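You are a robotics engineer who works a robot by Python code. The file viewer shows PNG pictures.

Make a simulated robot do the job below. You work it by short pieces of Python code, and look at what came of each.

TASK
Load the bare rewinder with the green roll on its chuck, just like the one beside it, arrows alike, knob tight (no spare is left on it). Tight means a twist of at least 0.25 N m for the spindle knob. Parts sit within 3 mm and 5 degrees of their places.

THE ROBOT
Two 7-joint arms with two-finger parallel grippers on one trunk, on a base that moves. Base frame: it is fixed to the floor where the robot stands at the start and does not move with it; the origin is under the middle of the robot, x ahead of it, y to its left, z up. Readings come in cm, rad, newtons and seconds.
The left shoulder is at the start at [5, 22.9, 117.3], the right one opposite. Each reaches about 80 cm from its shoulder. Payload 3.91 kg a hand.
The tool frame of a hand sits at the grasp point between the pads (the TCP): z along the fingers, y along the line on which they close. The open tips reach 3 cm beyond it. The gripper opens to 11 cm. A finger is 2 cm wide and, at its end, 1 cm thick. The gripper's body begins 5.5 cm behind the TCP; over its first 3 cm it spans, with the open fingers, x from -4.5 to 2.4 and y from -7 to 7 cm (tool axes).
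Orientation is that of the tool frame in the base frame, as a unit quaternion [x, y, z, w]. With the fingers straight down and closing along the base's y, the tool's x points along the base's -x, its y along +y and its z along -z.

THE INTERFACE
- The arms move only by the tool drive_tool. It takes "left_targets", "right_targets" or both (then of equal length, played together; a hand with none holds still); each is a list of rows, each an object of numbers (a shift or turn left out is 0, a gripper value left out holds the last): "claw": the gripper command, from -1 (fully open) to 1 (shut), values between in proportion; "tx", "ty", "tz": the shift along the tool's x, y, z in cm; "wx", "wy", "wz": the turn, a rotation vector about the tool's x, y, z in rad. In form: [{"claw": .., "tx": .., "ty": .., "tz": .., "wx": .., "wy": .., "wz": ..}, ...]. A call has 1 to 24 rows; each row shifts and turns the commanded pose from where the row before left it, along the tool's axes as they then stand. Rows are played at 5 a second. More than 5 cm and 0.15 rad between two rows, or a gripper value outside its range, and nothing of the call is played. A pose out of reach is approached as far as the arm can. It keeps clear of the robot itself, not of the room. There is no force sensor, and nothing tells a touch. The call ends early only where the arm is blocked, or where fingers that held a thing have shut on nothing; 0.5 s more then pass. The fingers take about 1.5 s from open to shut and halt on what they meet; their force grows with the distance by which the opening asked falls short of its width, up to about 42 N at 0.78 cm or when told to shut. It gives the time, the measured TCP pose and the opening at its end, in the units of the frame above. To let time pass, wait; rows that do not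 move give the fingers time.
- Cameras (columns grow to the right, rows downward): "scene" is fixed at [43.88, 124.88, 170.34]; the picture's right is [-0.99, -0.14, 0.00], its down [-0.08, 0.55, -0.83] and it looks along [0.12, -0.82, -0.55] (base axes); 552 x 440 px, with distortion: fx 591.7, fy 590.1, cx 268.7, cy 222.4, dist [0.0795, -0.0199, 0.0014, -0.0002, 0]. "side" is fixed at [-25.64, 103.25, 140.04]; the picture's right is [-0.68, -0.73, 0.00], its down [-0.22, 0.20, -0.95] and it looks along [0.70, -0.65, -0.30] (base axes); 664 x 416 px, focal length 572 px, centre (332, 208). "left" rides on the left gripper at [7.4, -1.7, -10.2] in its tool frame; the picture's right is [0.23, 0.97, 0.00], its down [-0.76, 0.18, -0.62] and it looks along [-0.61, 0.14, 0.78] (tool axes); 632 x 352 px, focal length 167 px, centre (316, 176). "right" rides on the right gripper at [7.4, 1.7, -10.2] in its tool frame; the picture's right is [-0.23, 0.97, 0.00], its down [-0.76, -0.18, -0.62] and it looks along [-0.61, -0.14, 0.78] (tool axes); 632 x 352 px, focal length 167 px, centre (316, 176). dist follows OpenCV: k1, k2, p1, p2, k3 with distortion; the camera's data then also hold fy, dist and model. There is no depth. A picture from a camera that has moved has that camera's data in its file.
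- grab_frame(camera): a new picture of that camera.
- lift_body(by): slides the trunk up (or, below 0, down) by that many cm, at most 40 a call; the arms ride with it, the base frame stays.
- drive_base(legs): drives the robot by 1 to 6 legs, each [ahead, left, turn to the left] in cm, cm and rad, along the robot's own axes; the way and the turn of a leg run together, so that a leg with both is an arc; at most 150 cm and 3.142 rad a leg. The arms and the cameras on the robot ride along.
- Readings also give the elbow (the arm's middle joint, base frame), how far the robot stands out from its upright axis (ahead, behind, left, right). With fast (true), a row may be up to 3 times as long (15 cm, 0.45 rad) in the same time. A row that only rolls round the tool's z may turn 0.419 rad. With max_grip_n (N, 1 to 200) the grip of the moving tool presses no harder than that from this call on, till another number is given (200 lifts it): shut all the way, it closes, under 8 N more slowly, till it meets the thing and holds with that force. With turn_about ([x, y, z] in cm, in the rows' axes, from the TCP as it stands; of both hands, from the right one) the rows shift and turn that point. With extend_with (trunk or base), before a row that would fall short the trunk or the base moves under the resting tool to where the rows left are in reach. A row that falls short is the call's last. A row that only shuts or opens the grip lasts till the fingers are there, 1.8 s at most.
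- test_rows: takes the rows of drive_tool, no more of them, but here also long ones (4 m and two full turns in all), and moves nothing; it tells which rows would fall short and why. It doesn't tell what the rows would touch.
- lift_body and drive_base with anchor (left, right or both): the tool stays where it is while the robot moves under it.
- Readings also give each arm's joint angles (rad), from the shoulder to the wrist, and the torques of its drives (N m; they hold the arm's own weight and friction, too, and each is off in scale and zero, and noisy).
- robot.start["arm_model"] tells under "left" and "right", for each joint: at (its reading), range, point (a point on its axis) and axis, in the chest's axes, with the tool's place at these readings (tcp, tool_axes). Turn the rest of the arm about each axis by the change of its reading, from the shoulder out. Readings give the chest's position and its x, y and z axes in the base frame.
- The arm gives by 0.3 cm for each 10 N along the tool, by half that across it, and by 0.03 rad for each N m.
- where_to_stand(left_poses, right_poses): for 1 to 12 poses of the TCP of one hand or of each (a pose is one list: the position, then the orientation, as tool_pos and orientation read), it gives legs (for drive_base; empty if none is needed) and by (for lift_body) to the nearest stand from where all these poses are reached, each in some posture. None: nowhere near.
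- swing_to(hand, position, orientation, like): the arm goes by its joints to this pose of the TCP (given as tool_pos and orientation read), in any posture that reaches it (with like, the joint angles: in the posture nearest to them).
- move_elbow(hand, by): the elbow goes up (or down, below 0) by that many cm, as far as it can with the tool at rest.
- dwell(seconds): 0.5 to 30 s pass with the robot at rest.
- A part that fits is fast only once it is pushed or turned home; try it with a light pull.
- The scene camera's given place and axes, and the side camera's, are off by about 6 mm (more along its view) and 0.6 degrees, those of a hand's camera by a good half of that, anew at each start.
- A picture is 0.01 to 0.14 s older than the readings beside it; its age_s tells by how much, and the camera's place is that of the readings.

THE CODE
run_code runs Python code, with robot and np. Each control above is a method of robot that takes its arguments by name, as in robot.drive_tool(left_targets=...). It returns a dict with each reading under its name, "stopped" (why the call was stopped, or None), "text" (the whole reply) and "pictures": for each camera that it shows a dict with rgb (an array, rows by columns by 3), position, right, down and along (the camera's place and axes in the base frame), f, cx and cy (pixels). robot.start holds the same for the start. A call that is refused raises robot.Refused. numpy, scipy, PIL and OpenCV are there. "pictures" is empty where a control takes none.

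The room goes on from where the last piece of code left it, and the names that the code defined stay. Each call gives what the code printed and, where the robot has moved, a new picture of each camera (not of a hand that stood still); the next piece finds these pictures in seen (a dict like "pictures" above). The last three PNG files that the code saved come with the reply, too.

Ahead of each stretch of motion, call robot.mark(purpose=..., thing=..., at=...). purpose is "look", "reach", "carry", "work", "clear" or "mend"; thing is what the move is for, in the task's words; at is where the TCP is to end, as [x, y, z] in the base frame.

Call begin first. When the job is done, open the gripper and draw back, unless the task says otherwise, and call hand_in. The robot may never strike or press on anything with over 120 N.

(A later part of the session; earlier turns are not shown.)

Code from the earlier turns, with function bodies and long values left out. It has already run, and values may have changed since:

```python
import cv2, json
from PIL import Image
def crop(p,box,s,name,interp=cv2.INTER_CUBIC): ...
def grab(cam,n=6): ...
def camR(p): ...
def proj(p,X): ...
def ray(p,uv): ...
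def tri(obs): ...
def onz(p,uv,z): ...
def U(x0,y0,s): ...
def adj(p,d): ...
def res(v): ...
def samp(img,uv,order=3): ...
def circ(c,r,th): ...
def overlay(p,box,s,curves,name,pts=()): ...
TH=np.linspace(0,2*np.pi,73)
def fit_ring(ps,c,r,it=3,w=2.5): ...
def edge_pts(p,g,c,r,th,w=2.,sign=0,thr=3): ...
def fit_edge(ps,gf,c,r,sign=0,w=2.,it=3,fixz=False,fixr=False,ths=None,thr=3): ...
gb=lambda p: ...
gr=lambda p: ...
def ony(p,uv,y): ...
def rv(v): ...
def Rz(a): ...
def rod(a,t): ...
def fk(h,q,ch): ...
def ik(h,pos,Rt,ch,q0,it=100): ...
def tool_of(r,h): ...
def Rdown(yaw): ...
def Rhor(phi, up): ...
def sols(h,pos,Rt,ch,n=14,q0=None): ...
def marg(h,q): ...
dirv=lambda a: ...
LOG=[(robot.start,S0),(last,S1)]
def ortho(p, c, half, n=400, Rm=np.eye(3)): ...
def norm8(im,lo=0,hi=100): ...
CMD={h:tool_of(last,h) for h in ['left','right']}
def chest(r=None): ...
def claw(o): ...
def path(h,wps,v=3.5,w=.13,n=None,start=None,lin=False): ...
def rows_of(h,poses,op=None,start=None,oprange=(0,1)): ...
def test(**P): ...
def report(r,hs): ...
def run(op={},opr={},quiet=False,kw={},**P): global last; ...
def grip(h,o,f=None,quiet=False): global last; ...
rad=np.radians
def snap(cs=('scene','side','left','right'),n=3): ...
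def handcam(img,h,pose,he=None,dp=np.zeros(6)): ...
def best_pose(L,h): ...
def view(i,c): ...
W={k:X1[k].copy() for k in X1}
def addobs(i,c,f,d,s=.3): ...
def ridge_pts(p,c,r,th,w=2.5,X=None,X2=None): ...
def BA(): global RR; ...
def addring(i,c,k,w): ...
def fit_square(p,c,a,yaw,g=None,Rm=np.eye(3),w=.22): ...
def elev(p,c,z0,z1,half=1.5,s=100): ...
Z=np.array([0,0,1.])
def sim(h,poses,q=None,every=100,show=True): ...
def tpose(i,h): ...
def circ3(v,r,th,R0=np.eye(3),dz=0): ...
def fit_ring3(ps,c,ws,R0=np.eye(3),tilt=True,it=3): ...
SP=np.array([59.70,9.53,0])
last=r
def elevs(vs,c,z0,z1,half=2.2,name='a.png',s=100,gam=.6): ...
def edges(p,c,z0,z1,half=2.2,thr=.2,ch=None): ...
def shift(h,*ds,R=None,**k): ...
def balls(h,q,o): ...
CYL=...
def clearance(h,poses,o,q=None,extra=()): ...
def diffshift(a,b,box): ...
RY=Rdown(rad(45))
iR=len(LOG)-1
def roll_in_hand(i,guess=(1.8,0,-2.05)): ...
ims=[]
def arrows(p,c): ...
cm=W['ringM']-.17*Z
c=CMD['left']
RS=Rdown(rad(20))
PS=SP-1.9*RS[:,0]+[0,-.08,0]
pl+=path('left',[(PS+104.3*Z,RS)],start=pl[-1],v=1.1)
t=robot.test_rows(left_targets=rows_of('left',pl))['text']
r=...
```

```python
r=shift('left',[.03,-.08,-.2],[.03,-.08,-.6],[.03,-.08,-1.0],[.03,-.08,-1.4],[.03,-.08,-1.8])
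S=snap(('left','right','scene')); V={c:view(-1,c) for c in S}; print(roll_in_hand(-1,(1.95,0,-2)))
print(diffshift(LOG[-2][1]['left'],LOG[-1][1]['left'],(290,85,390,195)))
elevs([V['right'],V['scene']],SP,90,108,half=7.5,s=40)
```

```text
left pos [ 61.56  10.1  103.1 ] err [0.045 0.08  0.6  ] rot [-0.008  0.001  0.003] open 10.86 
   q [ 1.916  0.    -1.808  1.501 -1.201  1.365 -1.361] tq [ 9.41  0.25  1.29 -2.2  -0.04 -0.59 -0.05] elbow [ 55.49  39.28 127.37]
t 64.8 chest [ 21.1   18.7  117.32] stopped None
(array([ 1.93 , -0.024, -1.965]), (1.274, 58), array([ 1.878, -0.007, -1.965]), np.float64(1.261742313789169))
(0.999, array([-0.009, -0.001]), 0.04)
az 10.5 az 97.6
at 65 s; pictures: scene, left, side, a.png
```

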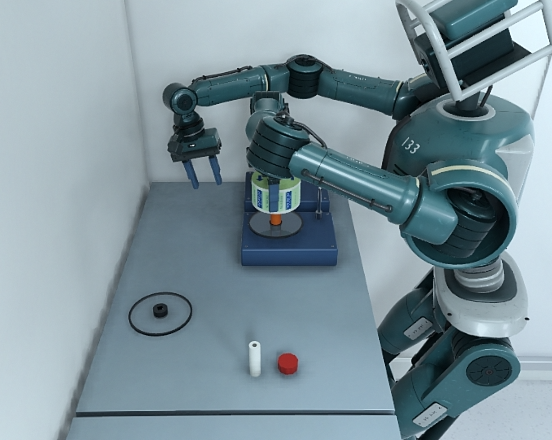

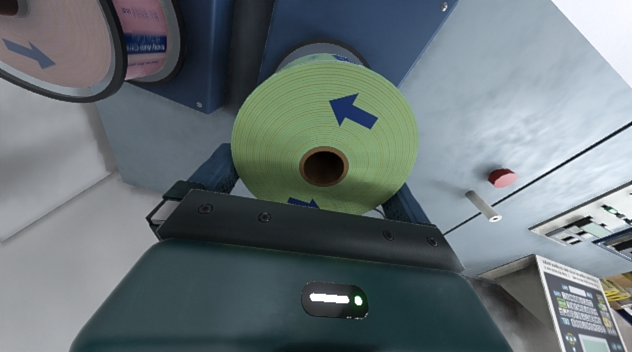

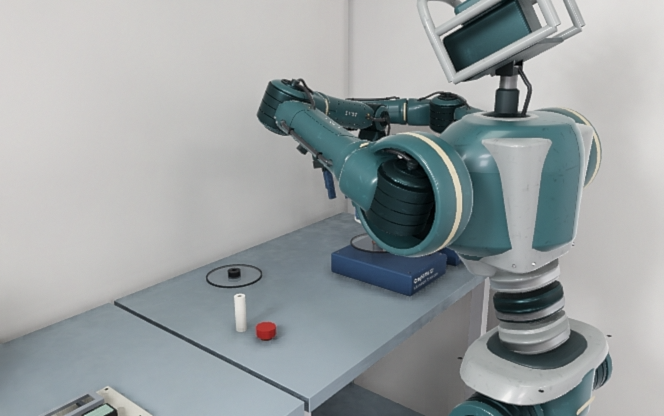

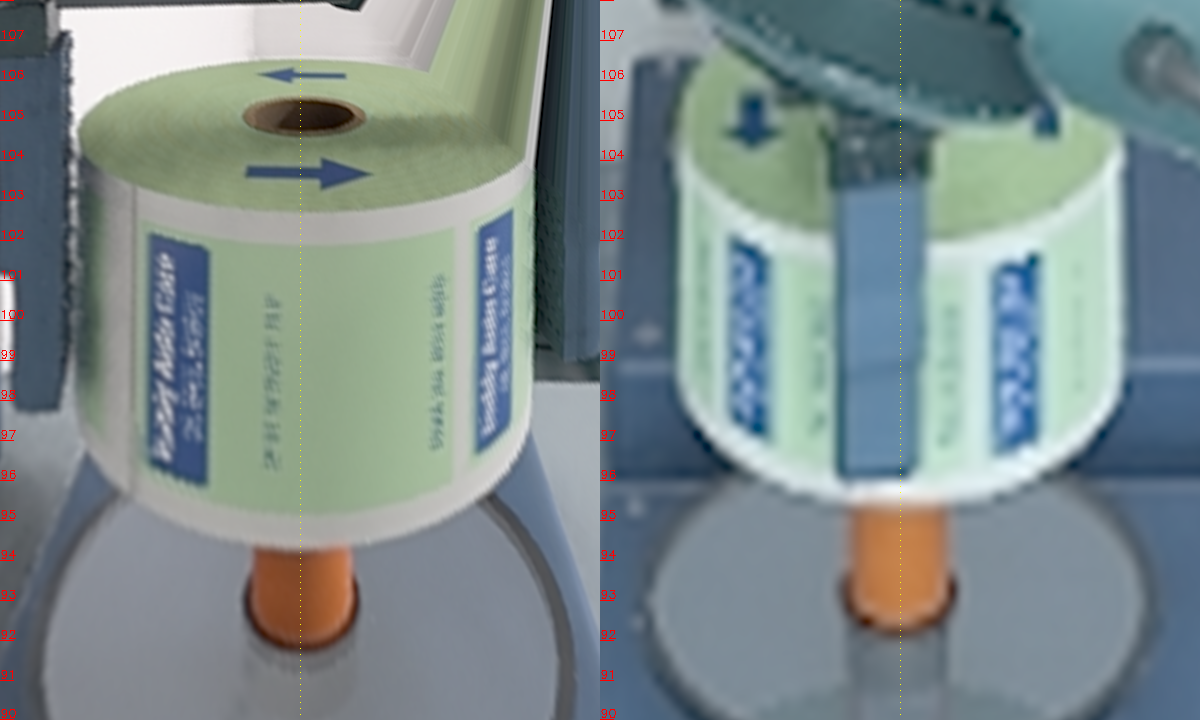

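```python
def wrench(h,ra,rb,at=None):
    p,R,P,A=fk(h,np.array(rb[h+'_joint angles']),chest(rb)); at=p if at is None else at
    dt=np.array(rb[h+'_joint torques'])-np.array(ra[h+'_joint torques']); w=1/np.array([.8,.6,.35,.6,.15,.15,.03])
    J=np.cross(A,at-P); F=np.linalg.lstsq(J*w[:,None],dt*w,rcond=None)[0]; return F,dt-J@F
print(wrench('left',LOG[-2][0],LOG[-1][0],SP+98.8*Z))
for i in (-2,-1):
    Vr,Vs=view(i,'right'),view(i,'scene'); zt=106.15 if i==-2 else 105.05
    print('chuck R',edges(Vr,SP,93.7,94.2,ch=[1,-.3,-.7]),'S',edges(Vs,SP,94.0,95.0,ch=[1,-.3,-.7]))
    print('core R',edges(Vr,SP,zt-.08,zt+.08,ch=[-1,1,0]),edges(Vr,SP,zt-.08,zt+.08))
    e=edges(Vr,SP,98.6,99.0,half=6.2,thr=.1); print('roll R',e[:3],e[-3:])
    e=edges(Vs,SP,100,103,half=6.2,thr=.3); print('roll S',e[:2],e[-2:])
crop(S['right'],(0,0,260,200),5,'a.png',cv2.INTER_LANCZOS4)
```

```text
(array([-0.004, -0.029, -0.175]), array([-3.172,  1.217,  0.625,  0.434, -0.111, -0.046, -0.04 ]))
chuck R [(-1.198, 23), (1.242, -46)] S [(-1.188, 17), (1.157, -21)]
core R [(-1.388, -21), (1.362, -6), (1.667, 27)] [(-1.408, -50), (-0.338, -13), (1.382, 41), (1.517, 18), (1.587, -16), (1.672, 63)]
roll R [(-5.503, -77), (-4.133, -24), (-3.988, 23)] [(5.672, 25), (5.862, -143), (6.002, 20)]
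roll S [(-5.498, 44), (-5.118, -17)] [(5.157, 15), (5.502, -44)]
chuck R [(-1.168, 23), (1.282, -45)] S [(-1.193, 16), (1.162, -20)]
core R [(-1.403, -21), (1.357, -5), (1.647, 23)] [(-1.438, -58), (-1.123, -24), (-0.443, -13), (1.367, 41), (1.652, 48), (1.772, -19)]
roll R [(-6.008, -16), (-5.808, 50), (-5.623, -40)] [(5.312, 87), (5.692, 20), (5.807, -136)]
roll S [(-5.483, 47), (-5.158, -16)] [(5.162, 15), (5.507, -44)]
at 65 s; pictures: a.png
```

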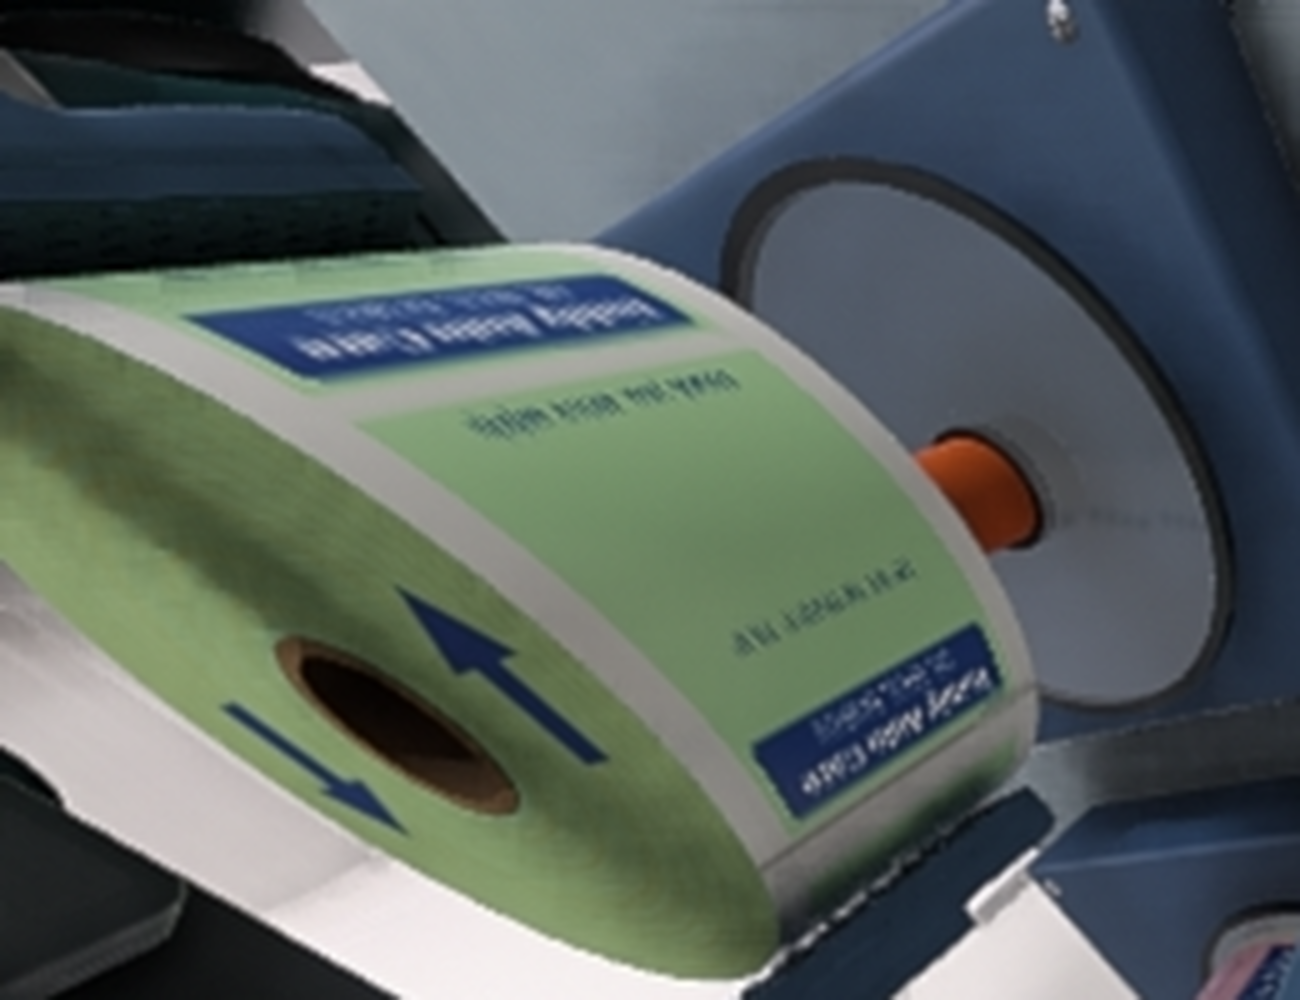

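```python
robot.mark(purpose="work",thing="green roll, easing it onto the chuck",at=(PS+97.4*Z).tolist())
c=CMD['left']; ctr=c[0]+c[1]@[1.9,0,0]
def about(dx,dy,dz,a): 
    R=Rz(rad(a))@c[1]; return (ctr+[dx,dy,dz]-R@[1.9,0,0],R)
pl=[about(.04,-.08,.45,0),about(.08,-.13,.45,-1.5),about(.14,-.05,.45,-3)]
r=run(left=pl); print(wrench('left',LOG[-2][0],r,SP+98.8*Z)[0]*100)
S=snap(('left','right','scene')); V={c_:view(-1,c_) for c_ in S}
elevs([V['right'],V['scene']],SP,90,108,half=7.5,s=40)
```

```text
left pos [ 61.69   9.91 102.61] err [ 0.003  0.034 -0.34 ] rot [0.004 0.003 0.002] open 10.86 
   q [ 1.906 -0.012 -1.808  1.487 -1.206  1.374 -1.414] tq [17.87  1.9   5.16 -4.86  0.09 -0.09 -0.06] elbow [ 55.7   38.69 127.43]
t 65.7 chest [ 21.16  18.56 117.31] stopped None
[ 0.598 -0.374 -0.192]
az 10.3 az 97.6
at 66 s; pictures: scene, left, side, a.png
```

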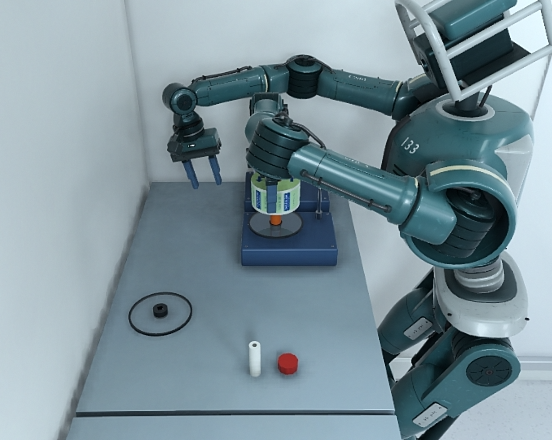

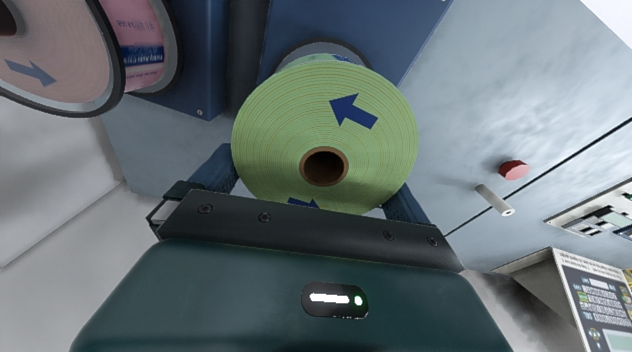

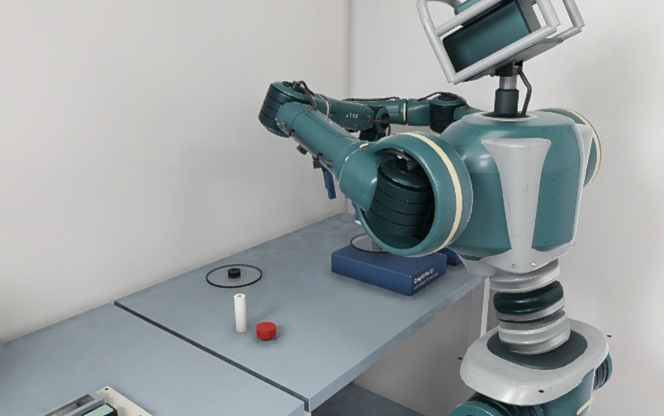

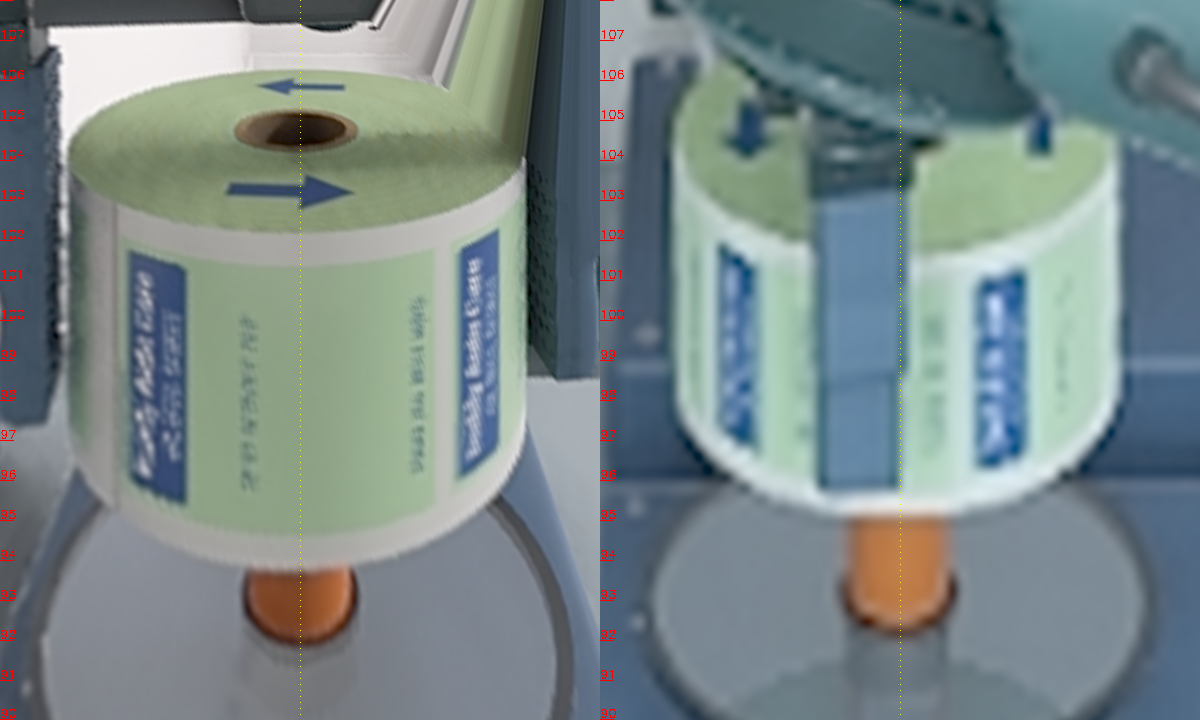

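```python
robot.mark(purpose="carry",thing="green roll, down onto the lower flange",at=(PS+97.4*Z).tolist())
rfree=last
r=run(left=path('left',[about(.09,-.04,-2.2,-1.3)],v=.7)); F=wrench('left',rfree,r,SP+96*Z)[0]*100; print(F)
if r['left_tool_pos'][2]-CMD['left'][0][2]<.25 and F[2]>-10:
    r=run(left=path('left',[about(.08,-.04,-5.15,0)],v=.7)); print(wrench('left',rfree,r,SP+96*Z)[0]*100)
S=snap(('left','right','scene')); V={c_:view(-1,c_) for c_ in S}
elevs([V['right'],V['scene']],SP,84,104,half=7.5,s=40); print(roll_in_hand(-1,(1.95,0,-2)))
```

```text
left pos [ 61.82   9.91 100.2 ] err [ 0.2   -0.029 -0.1  ] rot [-0.002  0.002  0.001] open 10.86 
   q [ 1.866 -0.014 -1.845  1.503 -1.246  1.326 -1.372] tq [18.17  2.52  4.85 -4.02  0.   -0.05 -0.03] elbow [ 55.96  39.01 125.92]
t 67.0 chest [ 21.16  18.57 117.32] stopped None
[ 0.311  0.183 -0.579]
left pos [61.53 10.15 97.4 ] err [-0.065  0.17   0.05 ] rot [ 0.     0.    -0.001] open 10.86 
   q [ 1.824 -0.024 -1.881  1.504 -1.286  1.285 -1.342] tq [17.15  1.18  4.59 -4.05  0.01 -0.24 -0.05] elbow [ 56.29  38.8  124.33]
t 68.4 chest [ 21.16  18.57 117.32] stopped None
[-0.176 -0.793 -2.865]
az 10.3 az 97.6 
(array([ 1.927, -0.022, -1.972]), (0.805, 58), array([ 1.888, -0.006, -1.972]), np.float64(1.2657067962043786))
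at 68 s; pictures: scene, left, side, a.png
```

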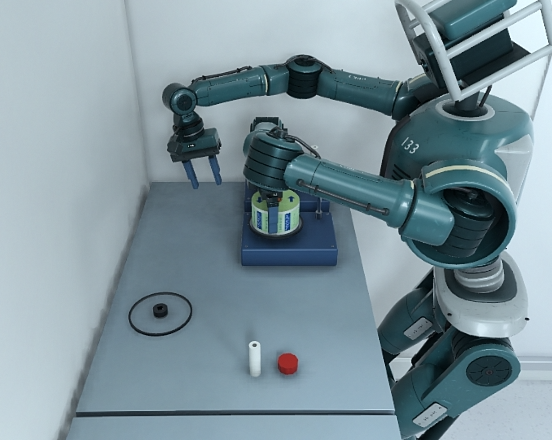

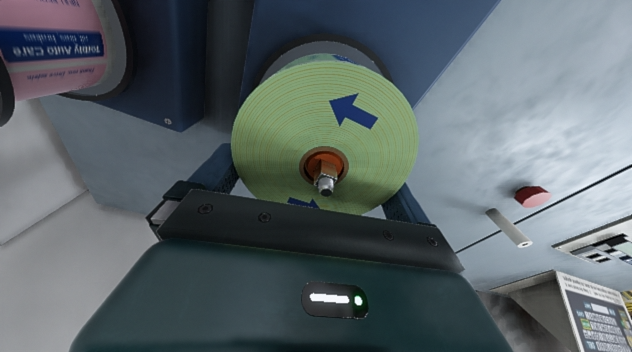

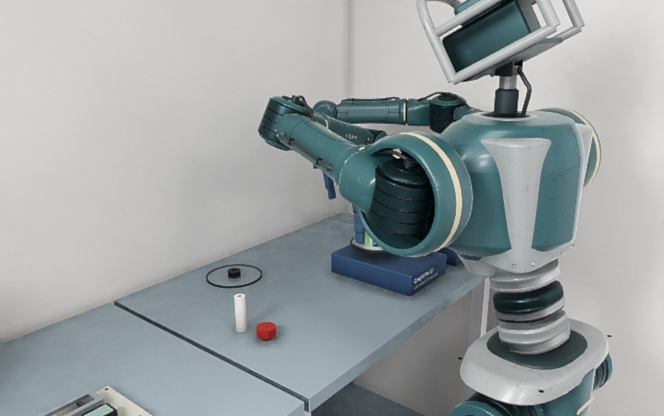

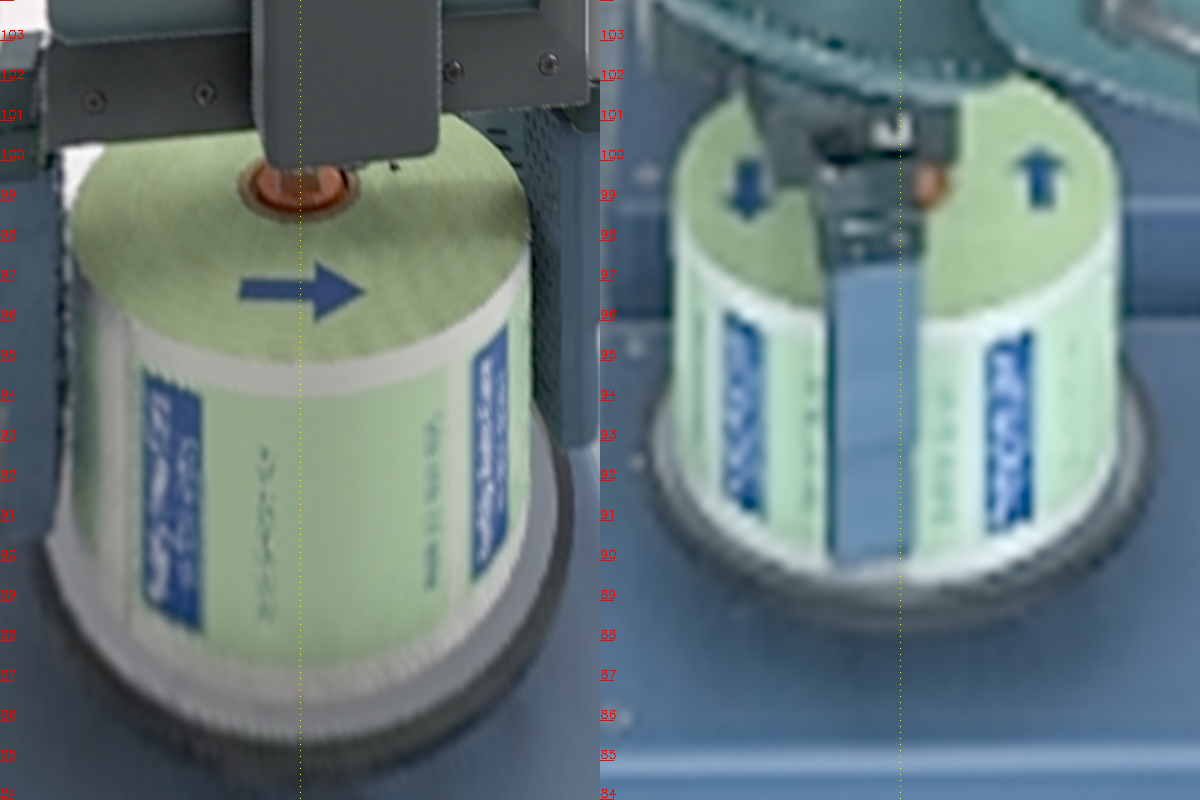

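```python
CYL['stack']=(SP+93.1*Z,6.5); CYL['rollS']=(SP+99.4*Z,5.5)
c=CMD['left']; RB=Rdown(rad(60)); PB=np.r_[(W['hubB'][:2]+W['ringB'][:2])/2,91.8]; p1=c[0]-1.3*c[1][:,0]+.6*Z; p2=p1-.3*c[1][:,0]+6.6*Z
pa=path('left',[(p1,c[1]),(p2,c[1])],v=1.3)
pl=path('left',[([69,26,103],Rdown(rad(42))),(PB,RB)],start=pa[-1],v=3.8)
print(np.round([p for p,R in pa+pl],1)); q=clearance('left',pa,11); clearance('left',pl,8,q); t=robot.test_rows(left_targets=rows_of('left',pa+pl))['text']; print(t)
```

```text
[[ 62.2  10.2  97.5]
 [ 62.8  10.4  98. ]
 [ 62.9  10.5  98.8]
 [ 63.   10.5  99.8]
 [ 63.1  10.5 101. ]
 [ 63.1  10.5 102.4]
 [ 63.1  10.5 103.8]
 [ 63.1  10.5 104.5]
 [ 63.5  12.4 104.5]
 [ 64.5  15.7 104.4]
 [ 65.7  19.3 104.1]
 [ 67.1  22.6 103.6]
 [ 68.7  25.5 103.1]
 [ 70.4  28.1 102.2]
 [ 72.4  30.4 100.6]
 [ 74.5  32.6  98.4]
 [ 76.9  34.4  95.8]
 [ 79.   35.8  93.2]
 [ 80.2  36.4  91.8]]
{'other': (4.4, 5, 32), 'base': (3.4, 0, 4), 'spindle': (1.5, 0, 22), 'stack': (1.2, 0, 4), 'rollS': (-0.3, 0, 5)}
{'table': (2.6, 10, 4), 'flB': (2.6, 10, 0), 'spindle': (3.9, 0, 0), 'rollS': (1.9, 0, 0)}
every row is in reach
at 68 s; pictures: scene, side
```

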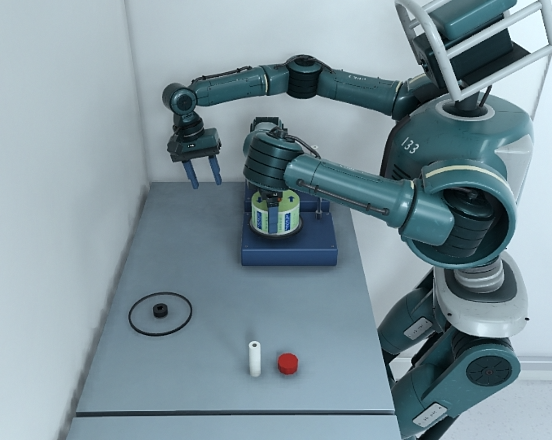

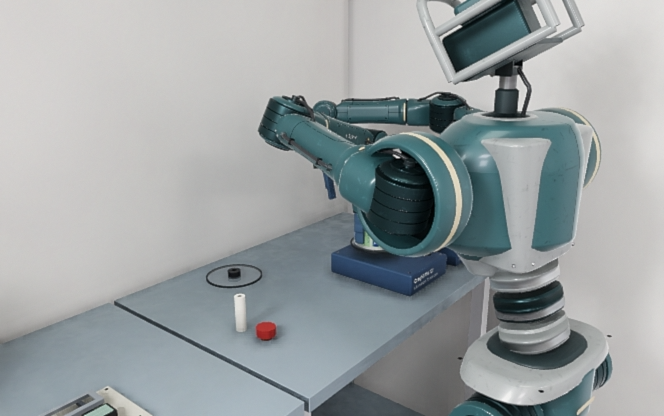

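```python
robot.mark(purpose="clear",thing="green roll",at=p2.tolist())
r=grip('left',11,quiet=True)
r=run(left=pa,quiet=True)
if not r['stopped']:
    robot.mark(purpose="reach",thing="upper flange",at=[PB[0],PB[1],89.5])
    r=run(left=pl,op={'left':5},opr={'left':(.2,.9)})
S=snap(); V={c_:view(-1,c_) for c_ in S}; iB=len(LOG)-1
crop(S['left'],(200,40,440,210),6,'a.png',cv2.INTER_LANCZOS4)
sq=fit_square(V['left'],W['hubB'],1.04,rad(30)); p,R=tpose(-1,'left'); print(sq,W['hubB'],R.T@(sq[0]-p))
crop(S['right'],(20,0,300,200),5,'b.png',cv2.INTER_LANCZOS4)
```

```text
left pos [80.05 36.54 91.85] err [-0.15   0.119  0.05 ] rot [ 0.001 -0.002  0.002] open 5.0 
   q [ 1.67   0.405 -2.016  1.084 -1.29   1.258 -1.471] tq [20.86  0.24  3.18 -2.9   0.05 -0.17 -0.01] elbow [ 55.76  51.6  119.32]
t 73.8 chest [ 21.13  18.7  117.4 ] stopped None
(array([80.127, 36.304, 87.591]), np.float64(1.035), np.float64(25.36), np.float64(0.0064)) [80.206 36.388 87.591] [ 0.143 -0.191  4.243]
at 74 s; pictures: scene, left, side, a.png, b.png
```

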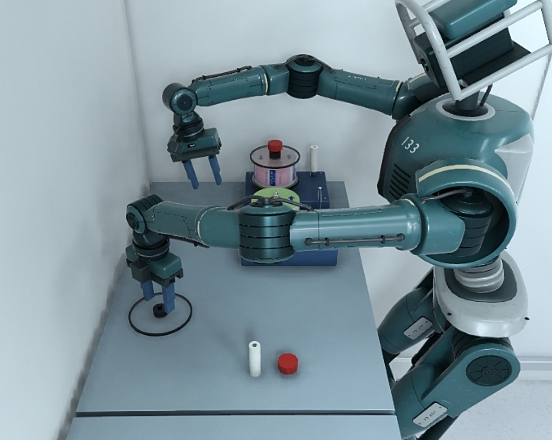

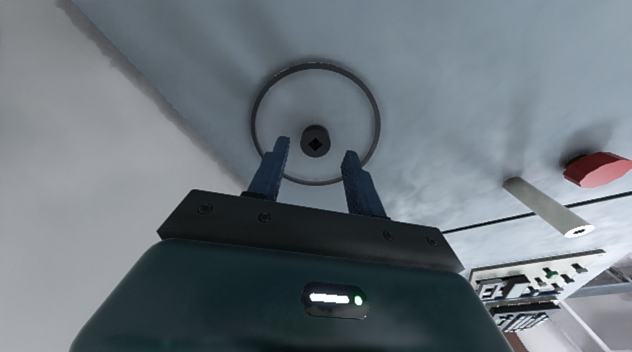

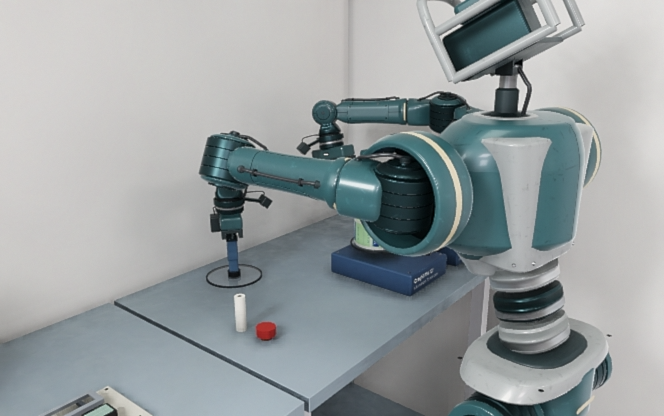

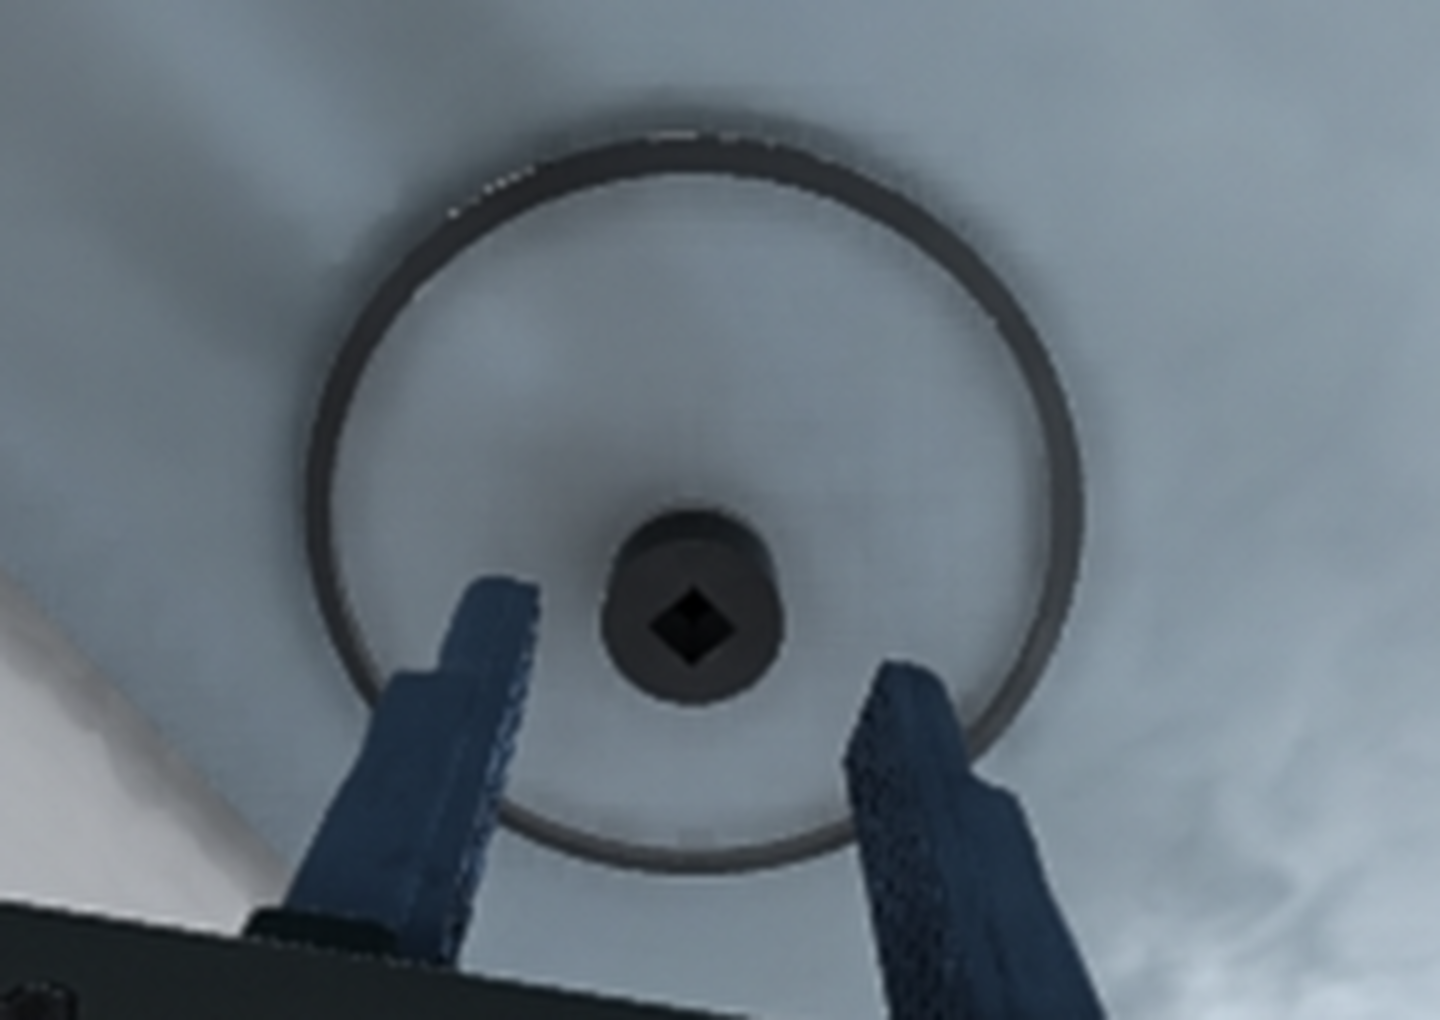

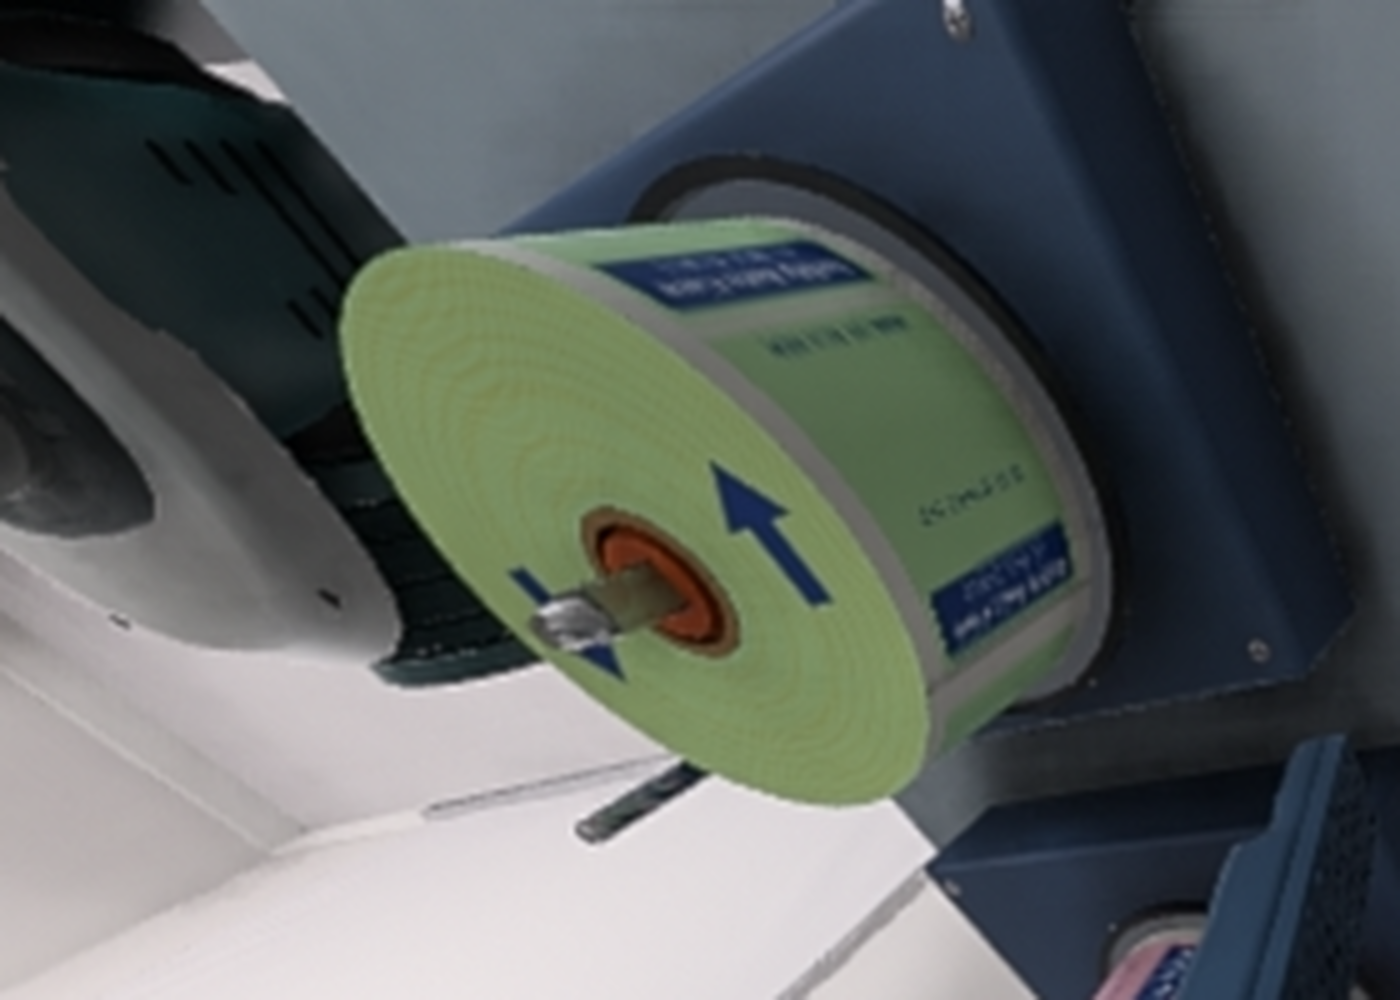

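```python
c=CMD['left']
r=run(left=path('left',[(c[0]+c[1]@[.12,-.17,2.33],c[1])],v=1.0),op={'left':4.0},quiet=True)
r=grip('left',0,20)
S=snap(('left',)); sq=fit_square(view(-1,'left'),W['hubB'],1.04,rad(25.4)); p,R=tpose(-1,'left'); inh=R.T@(sq[0]-p); print(sq,inh); iB2=len(LOG)-1
CYL.pop('flB')
c=CMD['left']; dy=rad(8.3-sq[2]); RC=Rz(dy)@c[1]; PS=SP+[-.03,-.1,102.4+3.5]-RC@(inh*[1,1,0])
pl=path('left',[(c[0]+[-1.5,-.7,8],Rz(dy*.2)@c[1]),([66.5,27,105.5],Rz(dy*.6)@c[1]),(PS+[.7,3,1.5],Rz(dy*.95)@c[1]),(PS,RC)],v=3.4)
ex=[([6*np.cos(a),6*np.sin(a),3.3],.5) for a in TH[:-1:6]]
print(len(pl)); clearance('left',pl,3,extra=ex); t=robot.test_rows(left_targets=rows_of('left',pl))['text']; print(t)
if t.startswith('every') and 2.7<last['left_opening']<3.05 and np.abs(inh[:2]).max()<.3:
    robot.mark(purpose="carry",thing="upper flange, onto the spindle",at=(PS-3*Z).tolist())
    r=run(left=pl)
    S=snap(('left','right','scene')); V={c_:view(-1,c_) for c_ in S}
    elevs(V.values(),SP,96,106)
    print(fit_square(V['left'],tpose(-1,'left')[0]+RC@inh,1.04,rad(8)))
```

```text
left pos [80.28 36.41 89.41] err [-0.007  0.178 -0.06 ] rot [ 0.001 -0.002  0.002] open 2.92 
   q [ 1.62   0.379 -2.019  1.038 -1.304  1.225 -1.484] tq [20.4  -0.03  3.22 -2.8   0.09 -0.11 -0.02] elbow [ 55.61  50.93 117.9 ]
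t 76.1 chest [ 21.14  18.7  117.4 ] stopped None
(array([80.272, 36.315, 87.591]), np.float64(1.044), np.float64(25.91), np.float64(0.0053)) [ 0.007 -0.017  1.862]
15
{'back': (4.6, 0, 51), 'table': (1.3, 0, 43), 'other': (4.6, 14, 29), 'spindle': (1.5, 14, 4), 'rollS': (2.7, 14, 48)}
every row is in reach
left pos [ 59.96   9.53 105.7 ] err [ 0.296  0.082 -0.2  ] rot [-0.001  0.002  0.003] open 2.92 
   q [ 2.002 -0.017 -1.805  1.525 -1.119  1.368 -0.946] tq [15.88  2.47  4.   -3.93  0.07 -0.18 -0.03] elbow [ 54.59  38.62 129.73]
t 79.6 chest [ 21.01  18.6  117.29] stopped None
az -122.9 az 10.3 az 97.6 
(array([ 59.895,   9.537, 103.89 ]), np.float64(1.067), np.float64(10.57), np.float64(0.0503))
at 80 s; pictures: scene, left, side, a.png
```

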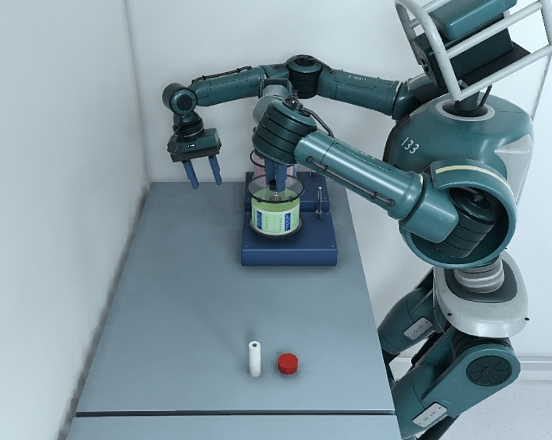

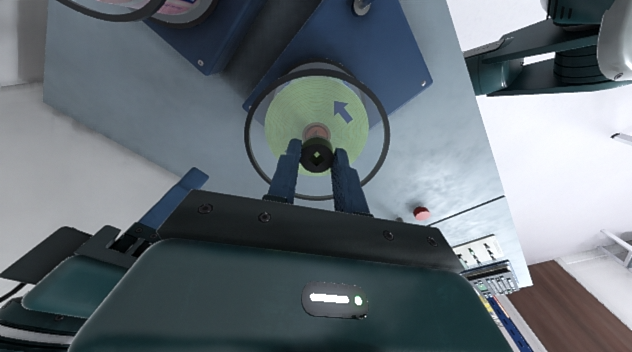

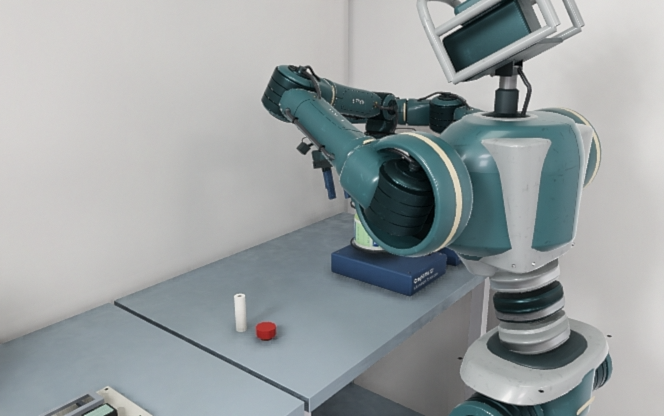

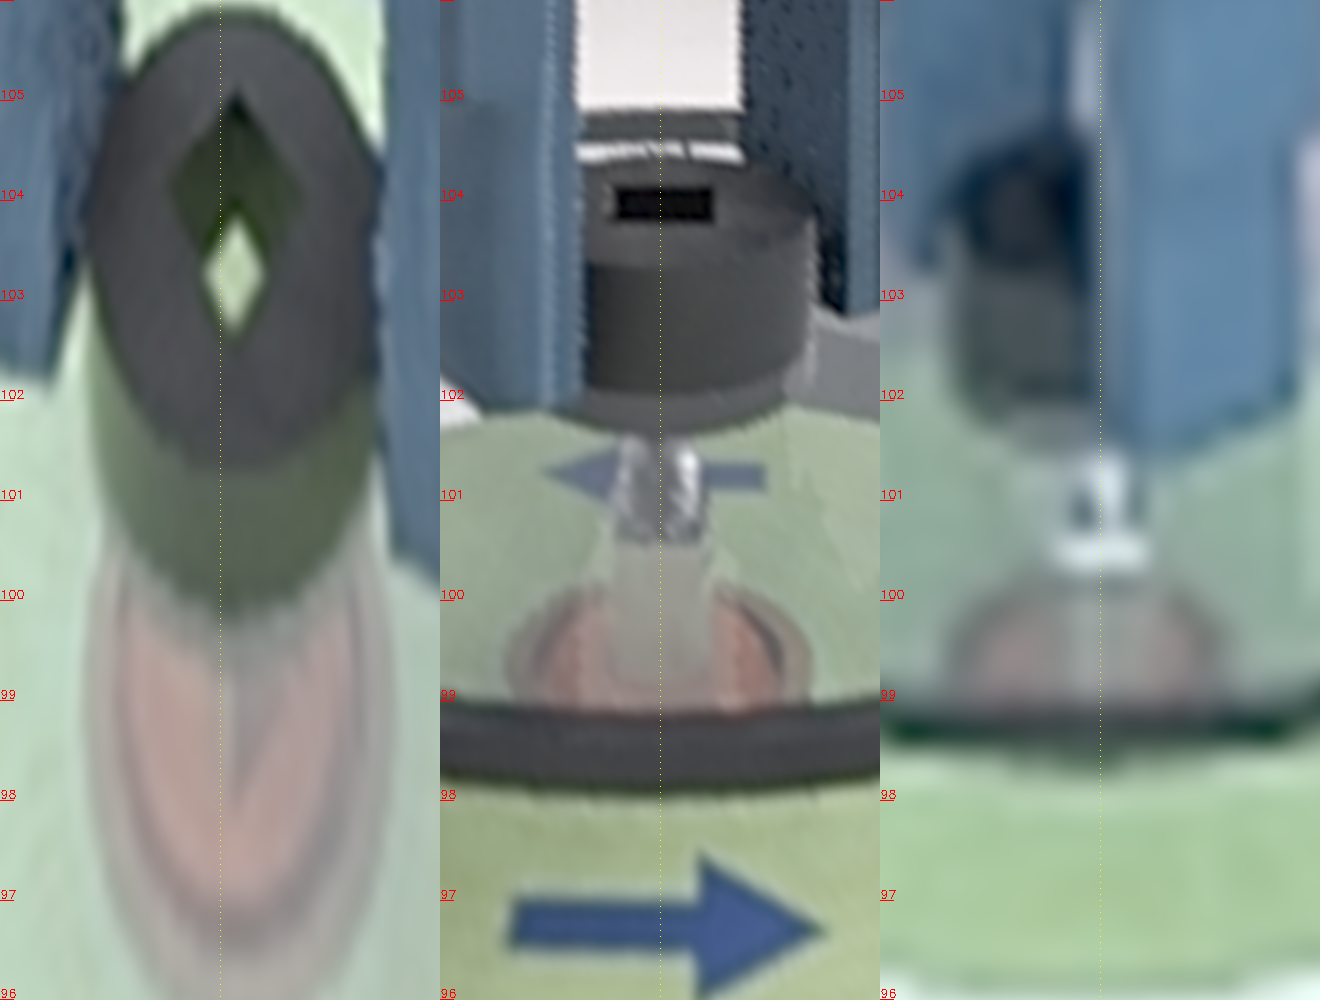

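```python
r=shift('left',[0,-.01,-.3],[0,-.01,-.8],[0,-.01,-1.15])
S=snap(('left','right','scene')); V={c_:view(-1,c_) for c_ in S}
elevs(V.values(),SP,96,105)
print(edges(V['right'],SP,102.75,102.9),edges(V['right'],SP,99.4,99.9))
```

```text
left pos [ 59.65   9.7  104.84] err [-0.014  0.262  0.09 ] rot [-0.003  0.001  0.003] open 2.92 
   q [ 1.99  -0.014 -1.817  1.543 -1.133  1.349 -0.934] tq [15.53  1.68  3.87 -4.01  0.08 -0.03 -0.02] elbow [ 54.93  38.88 129.66]
t 80.4 chest [ 21.01  18.6  117.29] stopped None
az -124.8 az 10.3 az 97.6 
[(-1.028, 26), (-0.923, -37), (-0.608, -33), (-0.393, -17), (0.702, 16), (1.582, 67), (1.682, -74), (2.002, 50)] [(-1.528, -10), (-1.308, -10), (-1.203, -7), (-1.073, 9), (-0.913, 5), (-0.658, 19), (-0.533, -11), (-0.143, 5), (0.062, -6), (0.422, -5), (0.672, -4), (0.872, -13), (1.002, -6), (1.207, 14), (1.472, 14), (1.622, 8)]
at 80 s; pictures: scene, left, side, a.png
```

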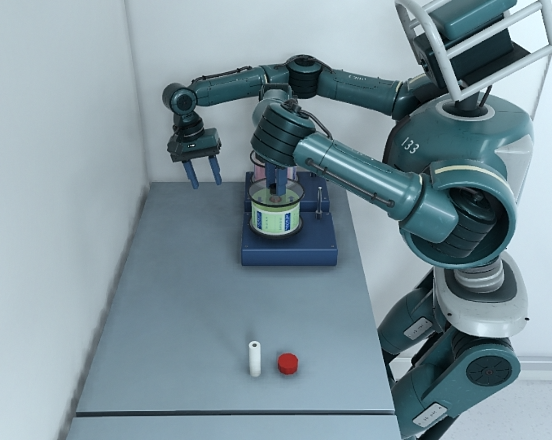

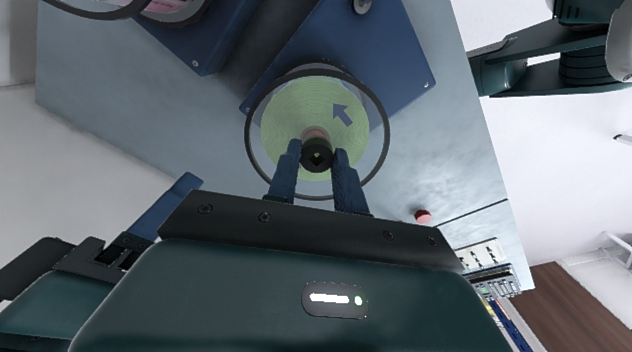

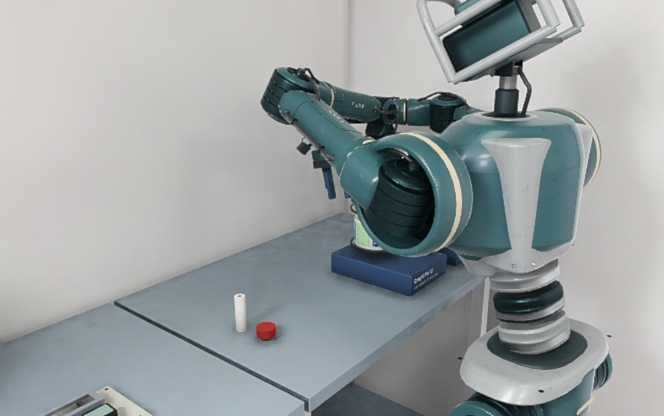

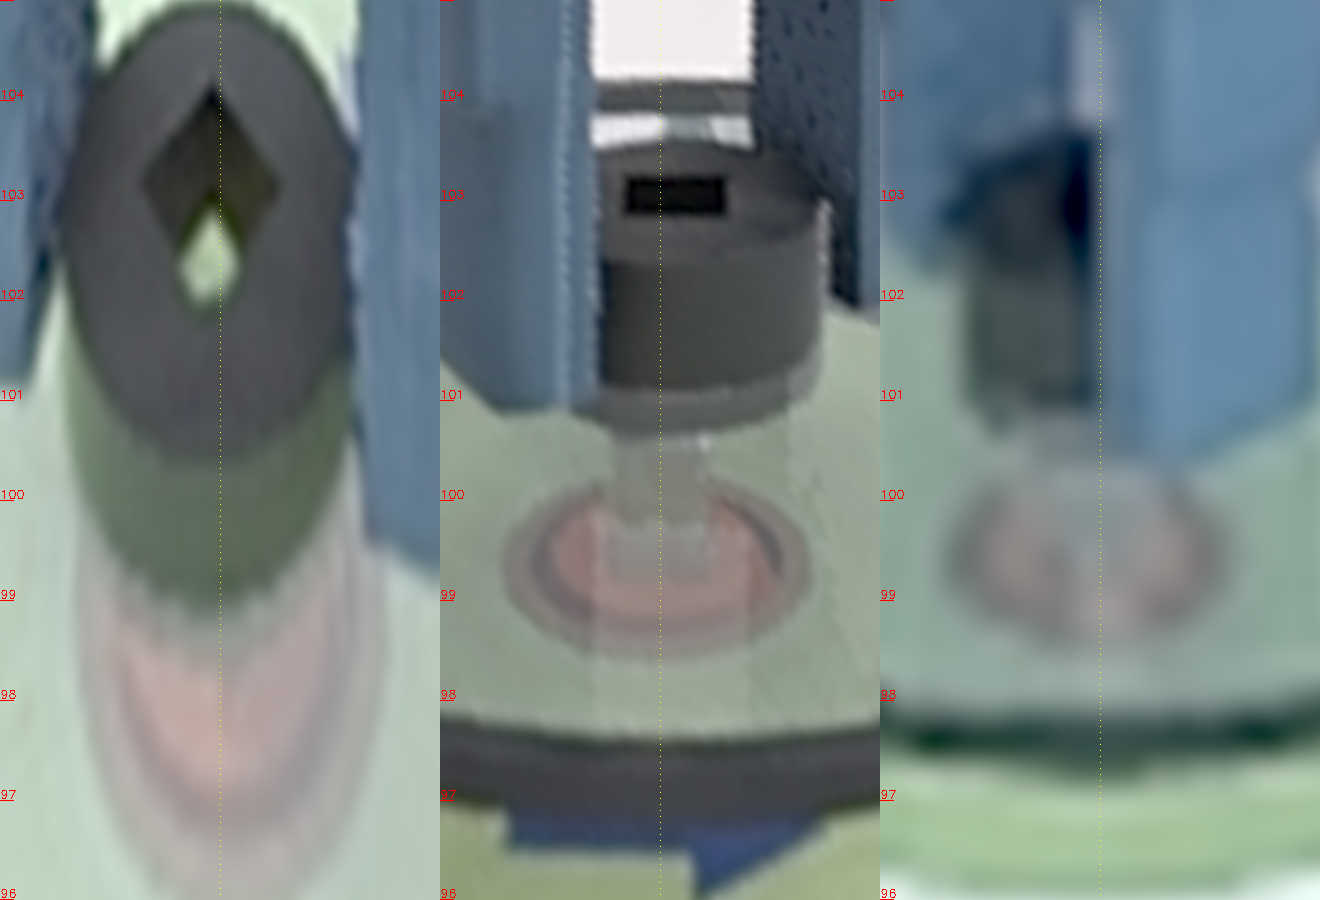

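```python
r=shift('left',[.07,-.07,-.15],[.12,-.115,-.3],[.12,-.115,-.38])
S=snap(('left','right','scene')); V={c_:view(-1,c_) for c_ in S}
elevs(V.values(),SP,96,105)
```

```text
left pos [ 59.85   9.46 104.41] err [0.066 0.137 0.04 ] rot [-0.001  0.002  0.003] open 2.92 
   q [ 1.981 -0.021 -1.822  1.534 -1.138  1.346 -0.935] tq [15.34  1.69  4.05 -4.26  0.14  0.01 -0.06] elbow [ 54.92  38.54 129.21]
t 81.3 chest [ 21.01  18.6  117.29] stopped None
az -123.1 az 10.3 az 97.6
at 81 s; pictures: scene, left, side, a.png
```

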